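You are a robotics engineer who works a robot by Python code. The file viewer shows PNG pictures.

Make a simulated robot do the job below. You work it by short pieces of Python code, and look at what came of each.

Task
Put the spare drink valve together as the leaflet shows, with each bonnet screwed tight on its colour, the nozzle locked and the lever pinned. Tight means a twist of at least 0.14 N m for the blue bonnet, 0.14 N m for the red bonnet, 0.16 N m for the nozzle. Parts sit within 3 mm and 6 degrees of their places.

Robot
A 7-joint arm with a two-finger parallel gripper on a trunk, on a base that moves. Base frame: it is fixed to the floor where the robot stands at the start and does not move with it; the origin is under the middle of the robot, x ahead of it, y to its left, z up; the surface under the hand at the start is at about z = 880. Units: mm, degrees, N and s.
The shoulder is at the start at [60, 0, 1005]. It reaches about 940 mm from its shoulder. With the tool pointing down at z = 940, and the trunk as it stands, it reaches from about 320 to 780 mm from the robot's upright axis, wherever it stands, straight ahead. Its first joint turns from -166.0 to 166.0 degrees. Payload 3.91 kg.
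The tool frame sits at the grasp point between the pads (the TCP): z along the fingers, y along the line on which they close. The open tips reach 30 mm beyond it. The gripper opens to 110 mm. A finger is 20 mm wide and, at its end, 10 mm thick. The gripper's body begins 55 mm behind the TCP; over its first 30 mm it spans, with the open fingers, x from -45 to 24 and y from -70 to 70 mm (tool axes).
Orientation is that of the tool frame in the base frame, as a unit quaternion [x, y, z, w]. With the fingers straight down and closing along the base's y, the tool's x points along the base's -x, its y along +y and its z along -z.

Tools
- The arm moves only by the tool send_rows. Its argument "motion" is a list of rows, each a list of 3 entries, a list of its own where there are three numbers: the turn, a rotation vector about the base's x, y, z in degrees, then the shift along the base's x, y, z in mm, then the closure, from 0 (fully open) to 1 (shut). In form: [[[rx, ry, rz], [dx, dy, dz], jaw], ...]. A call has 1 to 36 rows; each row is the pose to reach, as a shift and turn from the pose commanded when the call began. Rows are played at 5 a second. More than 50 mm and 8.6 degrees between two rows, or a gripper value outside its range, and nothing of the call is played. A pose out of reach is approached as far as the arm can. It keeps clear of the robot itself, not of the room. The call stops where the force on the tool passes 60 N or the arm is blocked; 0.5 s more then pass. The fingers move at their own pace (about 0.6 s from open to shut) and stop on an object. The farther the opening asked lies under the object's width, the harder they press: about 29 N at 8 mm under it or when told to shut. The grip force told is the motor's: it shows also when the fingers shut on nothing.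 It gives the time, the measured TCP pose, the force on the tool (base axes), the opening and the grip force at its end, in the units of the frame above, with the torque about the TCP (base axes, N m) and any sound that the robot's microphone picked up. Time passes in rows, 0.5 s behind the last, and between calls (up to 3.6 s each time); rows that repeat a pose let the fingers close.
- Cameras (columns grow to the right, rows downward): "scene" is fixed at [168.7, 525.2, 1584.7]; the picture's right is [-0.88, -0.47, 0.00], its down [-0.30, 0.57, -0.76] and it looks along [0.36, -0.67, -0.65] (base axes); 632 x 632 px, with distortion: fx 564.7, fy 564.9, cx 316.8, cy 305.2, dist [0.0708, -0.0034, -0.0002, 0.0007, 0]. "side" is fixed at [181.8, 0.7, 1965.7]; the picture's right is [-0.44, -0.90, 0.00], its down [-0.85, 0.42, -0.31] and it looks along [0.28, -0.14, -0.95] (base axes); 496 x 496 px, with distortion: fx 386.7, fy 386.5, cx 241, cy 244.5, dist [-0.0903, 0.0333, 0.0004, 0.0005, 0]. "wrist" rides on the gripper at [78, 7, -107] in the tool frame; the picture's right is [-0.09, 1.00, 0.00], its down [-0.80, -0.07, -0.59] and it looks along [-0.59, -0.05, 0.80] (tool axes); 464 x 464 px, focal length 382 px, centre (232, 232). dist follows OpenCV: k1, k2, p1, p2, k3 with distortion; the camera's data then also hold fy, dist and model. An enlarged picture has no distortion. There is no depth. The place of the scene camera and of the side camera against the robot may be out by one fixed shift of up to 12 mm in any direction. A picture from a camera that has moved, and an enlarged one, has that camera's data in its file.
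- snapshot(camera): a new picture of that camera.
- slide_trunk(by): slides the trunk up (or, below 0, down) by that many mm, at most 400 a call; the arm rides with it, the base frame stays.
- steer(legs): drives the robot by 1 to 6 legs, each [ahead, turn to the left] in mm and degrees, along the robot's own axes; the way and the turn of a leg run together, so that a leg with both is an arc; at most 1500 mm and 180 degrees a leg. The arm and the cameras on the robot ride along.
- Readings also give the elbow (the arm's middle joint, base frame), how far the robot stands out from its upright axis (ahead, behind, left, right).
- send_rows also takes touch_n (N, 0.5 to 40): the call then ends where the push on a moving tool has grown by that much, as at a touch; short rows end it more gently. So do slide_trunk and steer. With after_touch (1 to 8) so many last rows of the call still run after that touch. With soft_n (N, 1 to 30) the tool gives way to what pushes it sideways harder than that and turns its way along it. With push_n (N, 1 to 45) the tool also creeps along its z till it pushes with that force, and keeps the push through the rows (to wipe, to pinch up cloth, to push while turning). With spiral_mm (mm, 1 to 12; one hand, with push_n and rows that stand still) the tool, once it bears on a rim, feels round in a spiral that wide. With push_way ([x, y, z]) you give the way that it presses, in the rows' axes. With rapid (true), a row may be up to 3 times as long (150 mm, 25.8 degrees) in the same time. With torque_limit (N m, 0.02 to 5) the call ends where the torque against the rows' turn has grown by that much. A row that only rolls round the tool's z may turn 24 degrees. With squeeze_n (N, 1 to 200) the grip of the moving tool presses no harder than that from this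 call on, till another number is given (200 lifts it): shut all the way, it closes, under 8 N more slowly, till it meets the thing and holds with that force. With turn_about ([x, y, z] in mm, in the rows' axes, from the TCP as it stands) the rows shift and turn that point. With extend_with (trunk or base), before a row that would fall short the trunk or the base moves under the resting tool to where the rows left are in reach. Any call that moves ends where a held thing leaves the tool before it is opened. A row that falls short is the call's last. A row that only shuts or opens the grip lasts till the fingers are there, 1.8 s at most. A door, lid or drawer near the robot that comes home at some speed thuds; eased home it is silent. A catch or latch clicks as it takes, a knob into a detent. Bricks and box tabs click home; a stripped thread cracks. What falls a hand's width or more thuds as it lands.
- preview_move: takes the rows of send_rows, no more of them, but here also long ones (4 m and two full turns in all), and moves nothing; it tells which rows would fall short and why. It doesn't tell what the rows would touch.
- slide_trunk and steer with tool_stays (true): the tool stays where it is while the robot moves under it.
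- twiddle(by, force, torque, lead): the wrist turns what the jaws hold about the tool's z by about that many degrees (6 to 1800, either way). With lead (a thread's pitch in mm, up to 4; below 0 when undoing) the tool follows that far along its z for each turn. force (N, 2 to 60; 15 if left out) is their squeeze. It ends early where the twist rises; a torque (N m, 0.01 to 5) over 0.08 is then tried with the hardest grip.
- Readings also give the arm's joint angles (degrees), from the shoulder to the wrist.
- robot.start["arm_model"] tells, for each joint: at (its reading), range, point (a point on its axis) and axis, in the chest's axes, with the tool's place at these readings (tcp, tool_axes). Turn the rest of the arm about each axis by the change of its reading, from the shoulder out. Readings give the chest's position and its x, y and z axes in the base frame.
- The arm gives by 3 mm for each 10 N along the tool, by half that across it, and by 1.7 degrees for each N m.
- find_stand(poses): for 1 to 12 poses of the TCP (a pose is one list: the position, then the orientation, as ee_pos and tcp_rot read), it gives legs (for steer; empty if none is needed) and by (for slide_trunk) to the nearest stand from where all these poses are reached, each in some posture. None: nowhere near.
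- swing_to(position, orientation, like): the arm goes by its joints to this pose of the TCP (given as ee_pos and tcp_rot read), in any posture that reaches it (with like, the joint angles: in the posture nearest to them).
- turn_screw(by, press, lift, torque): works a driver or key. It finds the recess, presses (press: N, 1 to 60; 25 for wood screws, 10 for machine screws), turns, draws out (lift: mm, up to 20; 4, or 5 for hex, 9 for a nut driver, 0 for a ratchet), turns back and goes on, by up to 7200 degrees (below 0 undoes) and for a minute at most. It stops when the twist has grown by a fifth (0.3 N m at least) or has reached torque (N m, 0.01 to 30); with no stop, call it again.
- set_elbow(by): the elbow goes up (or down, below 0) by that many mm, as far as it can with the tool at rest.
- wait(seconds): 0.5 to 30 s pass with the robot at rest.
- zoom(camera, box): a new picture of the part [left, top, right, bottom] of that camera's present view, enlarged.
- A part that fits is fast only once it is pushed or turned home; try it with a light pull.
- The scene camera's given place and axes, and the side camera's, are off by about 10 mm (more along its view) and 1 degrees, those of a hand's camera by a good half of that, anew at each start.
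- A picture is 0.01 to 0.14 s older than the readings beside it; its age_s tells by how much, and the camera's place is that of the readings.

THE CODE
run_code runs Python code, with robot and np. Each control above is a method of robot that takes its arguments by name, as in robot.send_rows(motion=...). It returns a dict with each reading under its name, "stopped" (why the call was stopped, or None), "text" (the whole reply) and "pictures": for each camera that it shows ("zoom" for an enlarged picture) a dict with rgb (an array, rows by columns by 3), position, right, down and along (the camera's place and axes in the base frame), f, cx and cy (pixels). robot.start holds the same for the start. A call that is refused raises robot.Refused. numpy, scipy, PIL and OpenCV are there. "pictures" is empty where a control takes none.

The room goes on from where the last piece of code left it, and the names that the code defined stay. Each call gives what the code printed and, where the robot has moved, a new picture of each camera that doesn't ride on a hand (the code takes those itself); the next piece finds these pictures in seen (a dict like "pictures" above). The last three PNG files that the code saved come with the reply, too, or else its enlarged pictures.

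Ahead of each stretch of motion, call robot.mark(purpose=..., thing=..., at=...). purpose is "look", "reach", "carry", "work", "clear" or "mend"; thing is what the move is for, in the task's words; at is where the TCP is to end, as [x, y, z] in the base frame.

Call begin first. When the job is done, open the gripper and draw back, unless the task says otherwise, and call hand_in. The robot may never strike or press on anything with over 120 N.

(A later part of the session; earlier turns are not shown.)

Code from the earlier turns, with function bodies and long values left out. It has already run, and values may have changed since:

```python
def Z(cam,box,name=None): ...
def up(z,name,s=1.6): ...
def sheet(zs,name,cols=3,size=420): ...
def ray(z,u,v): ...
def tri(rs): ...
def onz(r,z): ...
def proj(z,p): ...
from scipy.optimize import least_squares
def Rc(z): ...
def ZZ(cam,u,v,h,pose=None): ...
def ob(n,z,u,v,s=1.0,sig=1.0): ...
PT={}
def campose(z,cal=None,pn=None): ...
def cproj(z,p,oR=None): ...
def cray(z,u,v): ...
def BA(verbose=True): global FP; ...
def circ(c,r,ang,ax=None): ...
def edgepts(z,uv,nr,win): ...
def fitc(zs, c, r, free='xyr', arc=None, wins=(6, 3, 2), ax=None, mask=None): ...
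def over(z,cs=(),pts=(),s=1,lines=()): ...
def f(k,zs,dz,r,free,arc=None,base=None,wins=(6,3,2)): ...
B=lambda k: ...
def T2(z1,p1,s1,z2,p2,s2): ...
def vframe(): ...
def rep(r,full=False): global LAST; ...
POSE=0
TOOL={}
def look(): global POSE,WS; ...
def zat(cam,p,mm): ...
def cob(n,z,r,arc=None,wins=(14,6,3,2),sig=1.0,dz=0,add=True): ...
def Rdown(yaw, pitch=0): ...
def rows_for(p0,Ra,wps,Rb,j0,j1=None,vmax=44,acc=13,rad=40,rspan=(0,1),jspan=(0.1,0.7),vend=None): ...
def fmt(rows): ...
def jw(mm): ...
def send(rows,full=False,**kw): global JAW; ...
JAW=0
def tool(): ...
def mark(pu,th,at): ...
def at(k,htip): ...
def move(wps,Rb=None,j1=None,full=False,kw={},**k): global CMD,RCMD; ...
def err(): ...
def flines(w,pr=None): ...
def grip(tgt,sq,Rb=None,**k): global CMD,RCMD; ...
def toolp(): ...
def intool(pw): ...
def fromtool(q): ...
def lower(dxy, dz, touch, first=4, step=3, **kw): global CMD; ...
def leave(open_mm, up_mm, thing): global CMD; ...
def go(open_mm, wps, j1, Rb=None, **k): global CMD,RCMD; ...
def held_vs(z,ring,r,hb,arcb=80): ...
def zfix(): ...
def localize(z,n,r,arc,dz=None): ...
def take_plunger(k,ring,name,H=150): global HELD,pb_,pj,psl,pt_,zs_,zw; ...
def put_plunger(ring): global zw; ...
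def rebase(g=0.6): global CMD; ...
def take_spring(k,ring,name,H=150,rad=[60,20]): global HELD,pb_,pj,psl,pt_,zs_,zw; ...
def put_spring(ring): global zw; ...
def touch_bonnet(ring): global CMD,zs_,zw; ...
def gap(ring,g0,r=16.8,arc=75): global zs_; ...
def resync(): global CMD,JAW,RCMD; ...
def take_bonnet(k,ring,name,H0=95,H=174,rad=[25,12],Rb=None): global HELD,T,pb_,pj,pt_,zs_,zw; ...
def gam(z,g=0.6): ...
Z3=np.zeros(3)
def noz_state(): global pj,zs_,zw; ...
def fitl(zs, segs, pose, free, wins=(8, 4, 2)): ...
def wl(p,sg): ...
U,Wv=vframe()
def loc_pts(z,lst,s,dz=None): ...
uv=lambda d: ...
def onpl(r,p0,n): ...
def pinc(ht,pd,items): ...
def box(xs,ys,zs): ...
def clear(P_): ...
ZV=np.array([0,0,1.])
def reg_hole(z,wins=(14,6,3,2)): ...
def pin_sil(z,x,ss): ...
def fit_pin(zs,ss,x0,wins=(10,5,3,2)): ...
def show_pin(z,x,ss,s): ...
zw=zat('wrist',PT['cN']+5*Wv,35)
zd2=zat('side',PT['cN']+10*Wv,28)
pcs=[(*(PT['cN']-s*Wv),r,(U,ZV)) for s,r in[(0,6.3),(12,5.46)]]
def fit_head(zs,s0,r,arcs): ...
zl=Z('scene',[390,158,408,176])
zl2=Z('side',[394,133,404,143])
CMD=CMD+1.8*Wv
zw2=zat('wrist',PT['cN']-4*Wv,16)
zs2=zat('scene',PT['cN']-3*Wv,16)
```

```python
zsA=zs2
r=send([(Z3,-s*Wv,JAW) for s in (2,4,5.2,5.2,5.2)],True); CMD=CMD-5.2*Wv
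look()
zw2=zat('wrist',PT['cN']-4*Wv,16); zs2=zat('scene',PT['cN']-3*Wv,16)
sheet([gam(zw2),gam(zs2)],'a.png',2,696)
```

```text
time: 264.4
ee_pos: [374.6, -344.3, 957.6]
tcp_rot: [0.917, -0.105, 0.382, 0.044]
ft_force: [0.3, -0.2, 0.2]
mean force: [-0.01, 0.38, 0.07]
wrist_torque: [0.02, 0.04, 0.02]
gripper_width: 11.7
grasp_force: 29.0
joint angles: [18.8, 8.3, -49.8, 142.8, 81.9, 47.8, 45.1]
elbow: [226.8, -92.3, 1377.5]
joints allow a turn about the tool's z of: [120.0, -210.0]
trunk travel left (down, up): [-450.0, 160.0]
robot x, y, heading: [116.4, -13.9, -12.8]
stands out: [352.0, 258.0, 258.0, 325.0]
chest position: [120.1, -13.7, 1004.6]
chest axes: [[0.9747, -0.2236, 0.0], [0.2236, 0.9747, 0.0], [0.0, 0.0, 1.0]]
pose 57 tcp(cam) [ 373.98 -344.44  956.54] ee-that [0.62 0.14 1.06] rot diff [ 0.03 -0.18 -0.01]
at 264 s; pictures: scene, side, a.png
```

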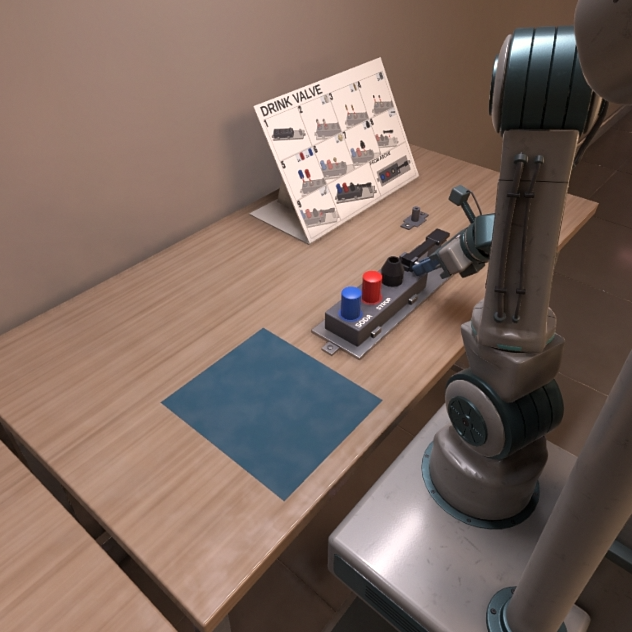

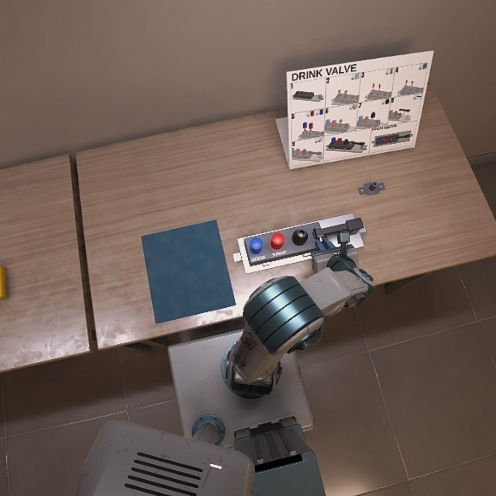

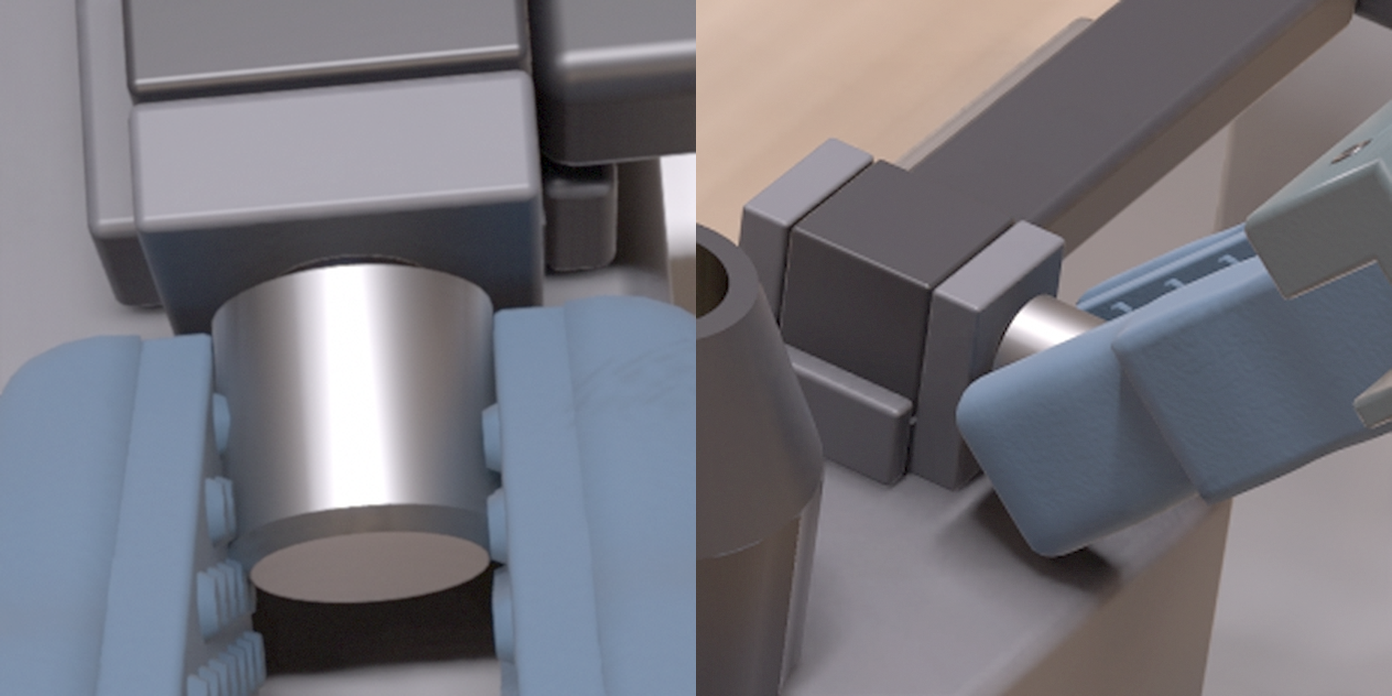

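```python
mark('work','pin',CMD-1.4*Wv)
j=jw(18)
r=send([(Z3,Z3,j),(Z3,-2.5*Wv,j),(Z3,-2.5*Wv,1.0)]); CMD=CMD-2.5*Wv
assert 9.5<r['gripper_width']<13.5
P_IN=CMD.copy()
r=send([(Z3,s*Wv,JAW) for s in np.arange(1.5,10.6,1.5)],True,touch_n=16)
look(); p,R,ee=TOOL[POSE]; print((0.6*p+0.4*ee-P_IN)@Wv)
zw2=zat('wrist',PT['cN']-4*Wv,16); zs2=zat('scene',PT['cN']-3*Wv,16)
sheet([gam(zw2),gam(zs2)],'a.png',2,696)
```

```text
{'stopped': None, 'time': 265.6, 'ee_pos': [370.7, -344.3, 956.6], 'tcp_rot': [0.916, -0.108, 0.383, 0.044], 'ft_force': [0.6, 0.8, 0.2], 'wrist_torque': [0.0, 0.04, 0.02], 'gripper_width': 11.6, 'grasp_force': 29.1, 'joint angles': [18.9, 7.7, -50.0, 143.3, 81.8, 47.4, 45.0]} {"joints allow a turn about the tool's z of": [120.0, -210.0]}
time: 267.8
ee_pos: [375.0, -343.6, 957.8]
tcp_rot: [0.917, -0.108, 0.381, 0.045]
ft_force: [-3.3, 1.0, 0.1]
wrist_torque: [0.07, 0.08, 0.0]
gripper_width: 11.4
grasp_force: 29.4
joint angles: [18.6, 7.8, -49.6, 142.9, 81.8, 47.0, 45.6]
elbow: [231.0, -93.1, 1377.6]
joints allow a turn about the tool's z of: [120.0, -210.0]
trunk travel left (down, up): [-450.0, 160.0]
robot x, y, heading: [116.5, -13.9, -12.8]
stands out: [352.0, 258.0, 258.0, 323.0]
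chest position: [119.9, -13.7, 1004.5]
chest axes: [[0.9747, -0.2234, 0.0004], [0.2234, 0.9747, 0.0001], [-0.0004, 0.0, 1.0]]
stopped in row 7: the force on the tool changed by as much as was asked; the commanded pose now lies on the row's line, as far along as the tool got
pose 58 tcp(cam) [ 374.02 -345.03  957.5 ] ee-that [0.98 1.43 0.3 ] rot diff [-0.14  0.06 -0.13]
3.136040074213685
at 268 s; pictures: scene, side, a.png
```

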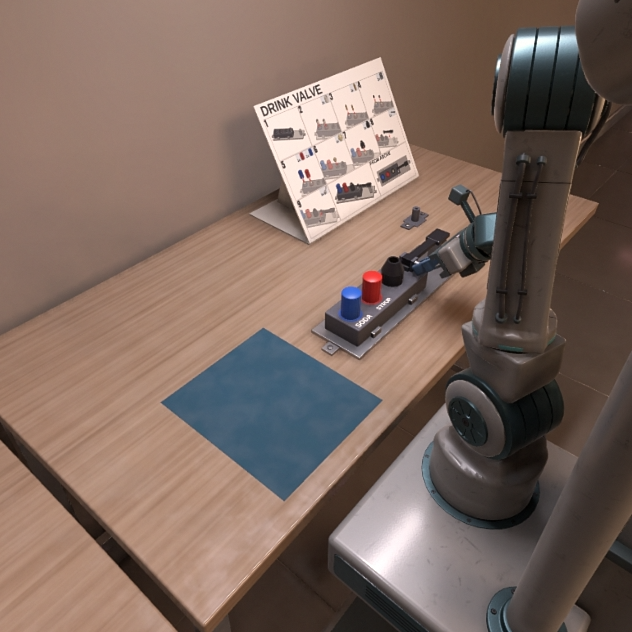

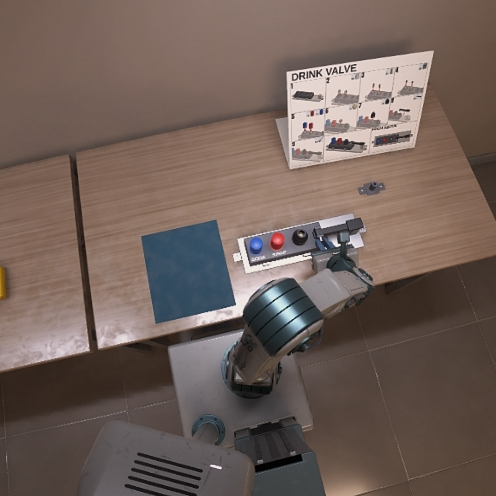

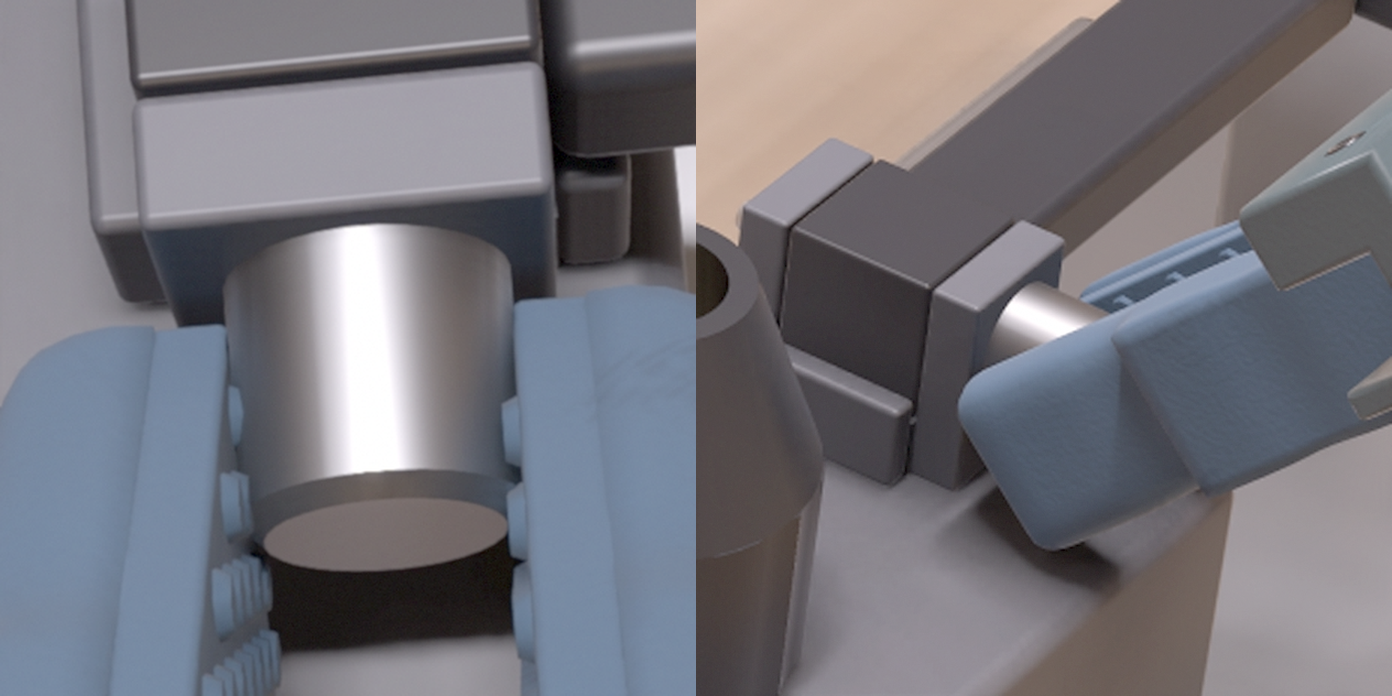

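```python
CMD=0.6*p+0.4*ee
end=CMD-35*Wv+[0,0,130]
mark('clear','pin',end)
send([(Z3,Z3,jw(30))])
go(30,[CMD-22*Wv+[0,0,22],end],60,rad=15,jspan=(0.3,0.9))
look()
ctr=PT['rB']+140*U
z1=zat('scene',ctr+[0,0,15],135); z2=zat('side',ctr+[0,0,15],200)
up(z1,'a.png',1.6); up(z2,'b.png',2)
zs2=zat('scene',PT['cN']+3*Wv,24); zd2=zat('side',PT['cN']+10*Wv,30); zw2=zat('wrist',PT['cN']+10*Wv,30)
sheet([gam(zs2),gam(zd2),gam(zw2)],'c.png',3,520)
print('pin head top',fit_head([zs2,zd2],-12.2,5.46,[(0,360),(0,360)]))
```

```text
{'stopped': None, 'time': 268.8, 'ee_pos': [374.6, -343.8, 957.8], 'tcp_rot': [0.917, -0.109, 0.381, 0.046], 'ft_force': [0.4, 0.1, 0.2], 'wrist_torque': [-0.03, -0.04, -0.01], 'gripper_width': 30.4, 'grasp_force': 0.0, 'joint angles': [18.6, 7.8, -49.6, 142.9, 81.8, 47.0, 45.6]} {'mean force': [0.06, 0.0, 0.21], "joints allow a turn about the tool's z of": [120.0, -210.0]}
{'stopped': None, 'time': 270.7, 'ee_pos': [341.2, -337.2, 1089.1], 'tcp_rot': [0.917, -0.109, 0.382, 0.046], 'ft_force': [0.0, 0.2, -0.3], 'wrist_torque': [-0.01, -0.04, 0.01], 'gripper_width': 58.6, 'grasp_force': 0.1, 'joint angles': [23.4, -16.6, -41.2, 133.6, 42.7, 45.9, 88.2]} {"joints allow a turn about the tool's z of": [90.0, -100.0]}
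pose 59 tcp(cam) [ 339.9  -335.89 1087.3 ] ee-that [ 1.3  -1.31  1.8 ] rot diff [-0.09  0.16 -0.01]
pin head top [ -1.24 -12.96   0.69]
at 271 s; pictures: scene, side, a.png, b.png, c.png
```

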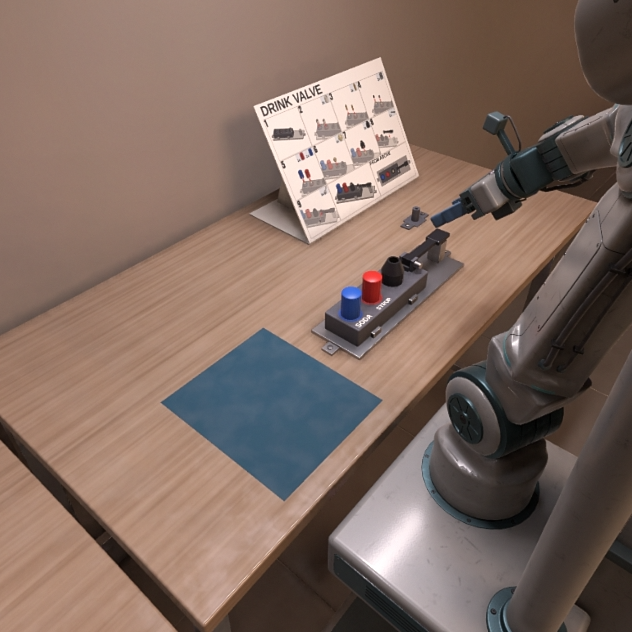

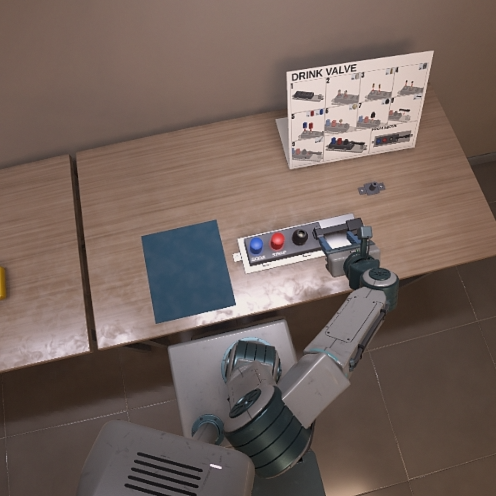

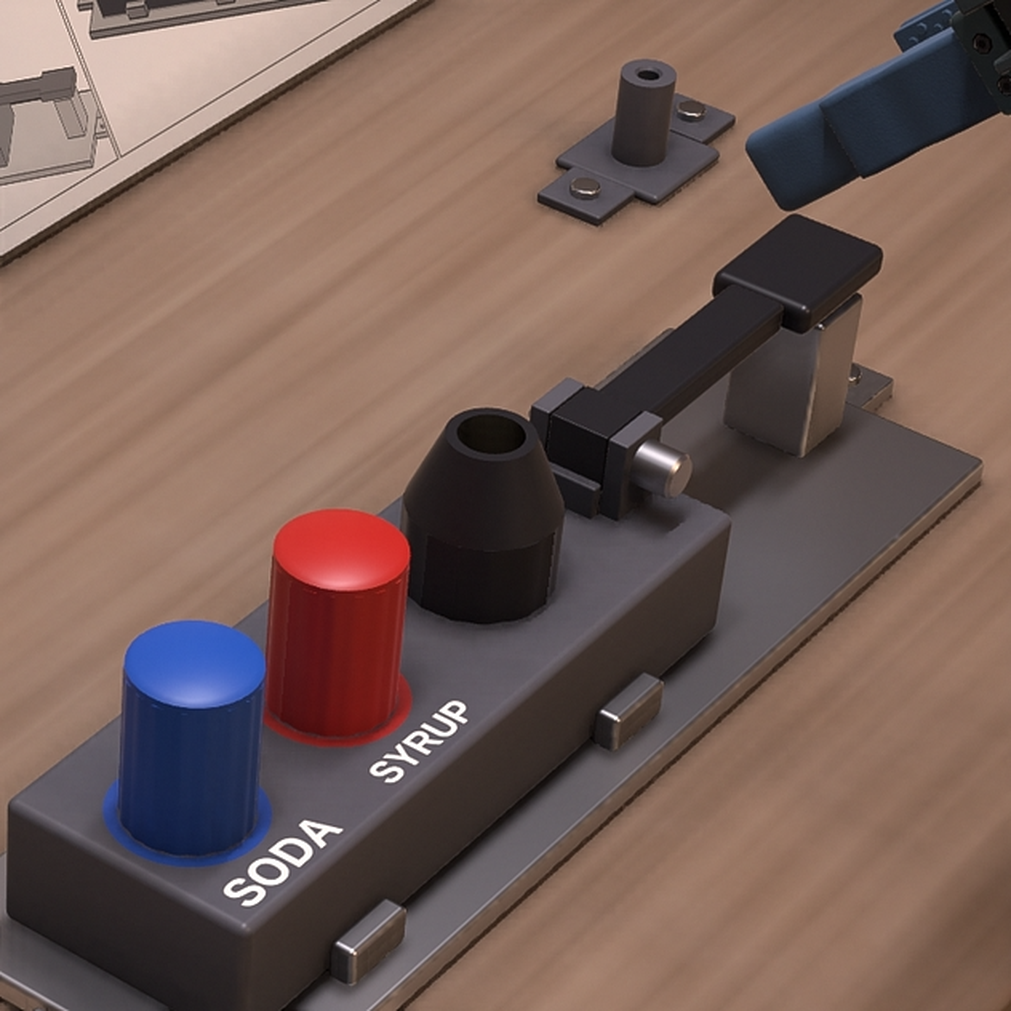

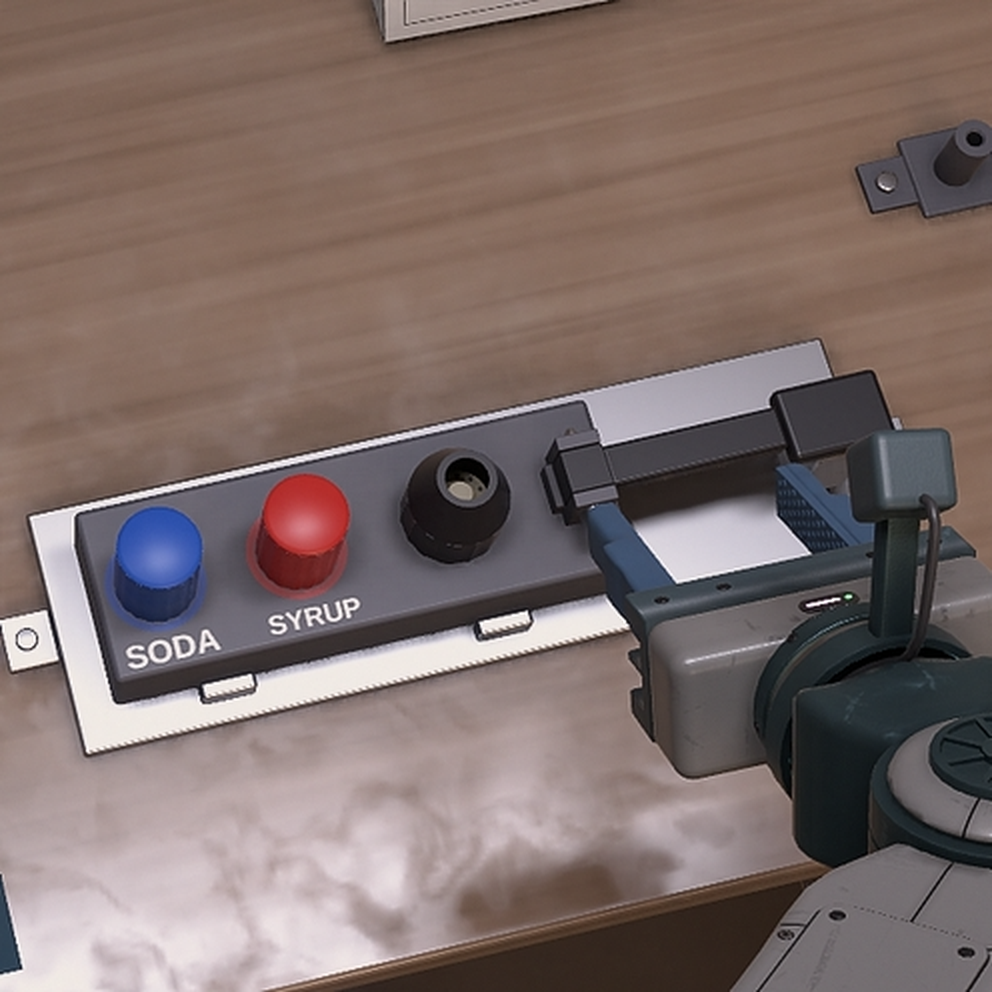

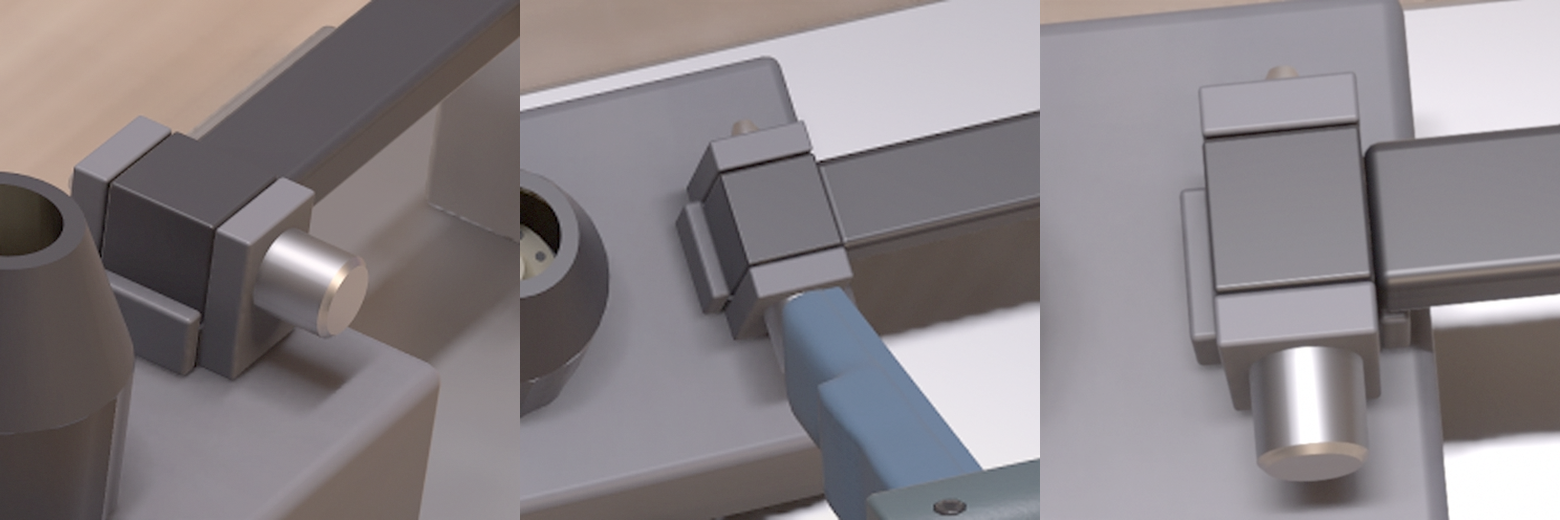

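Request:
hand_in()

```text
Handed in.
```

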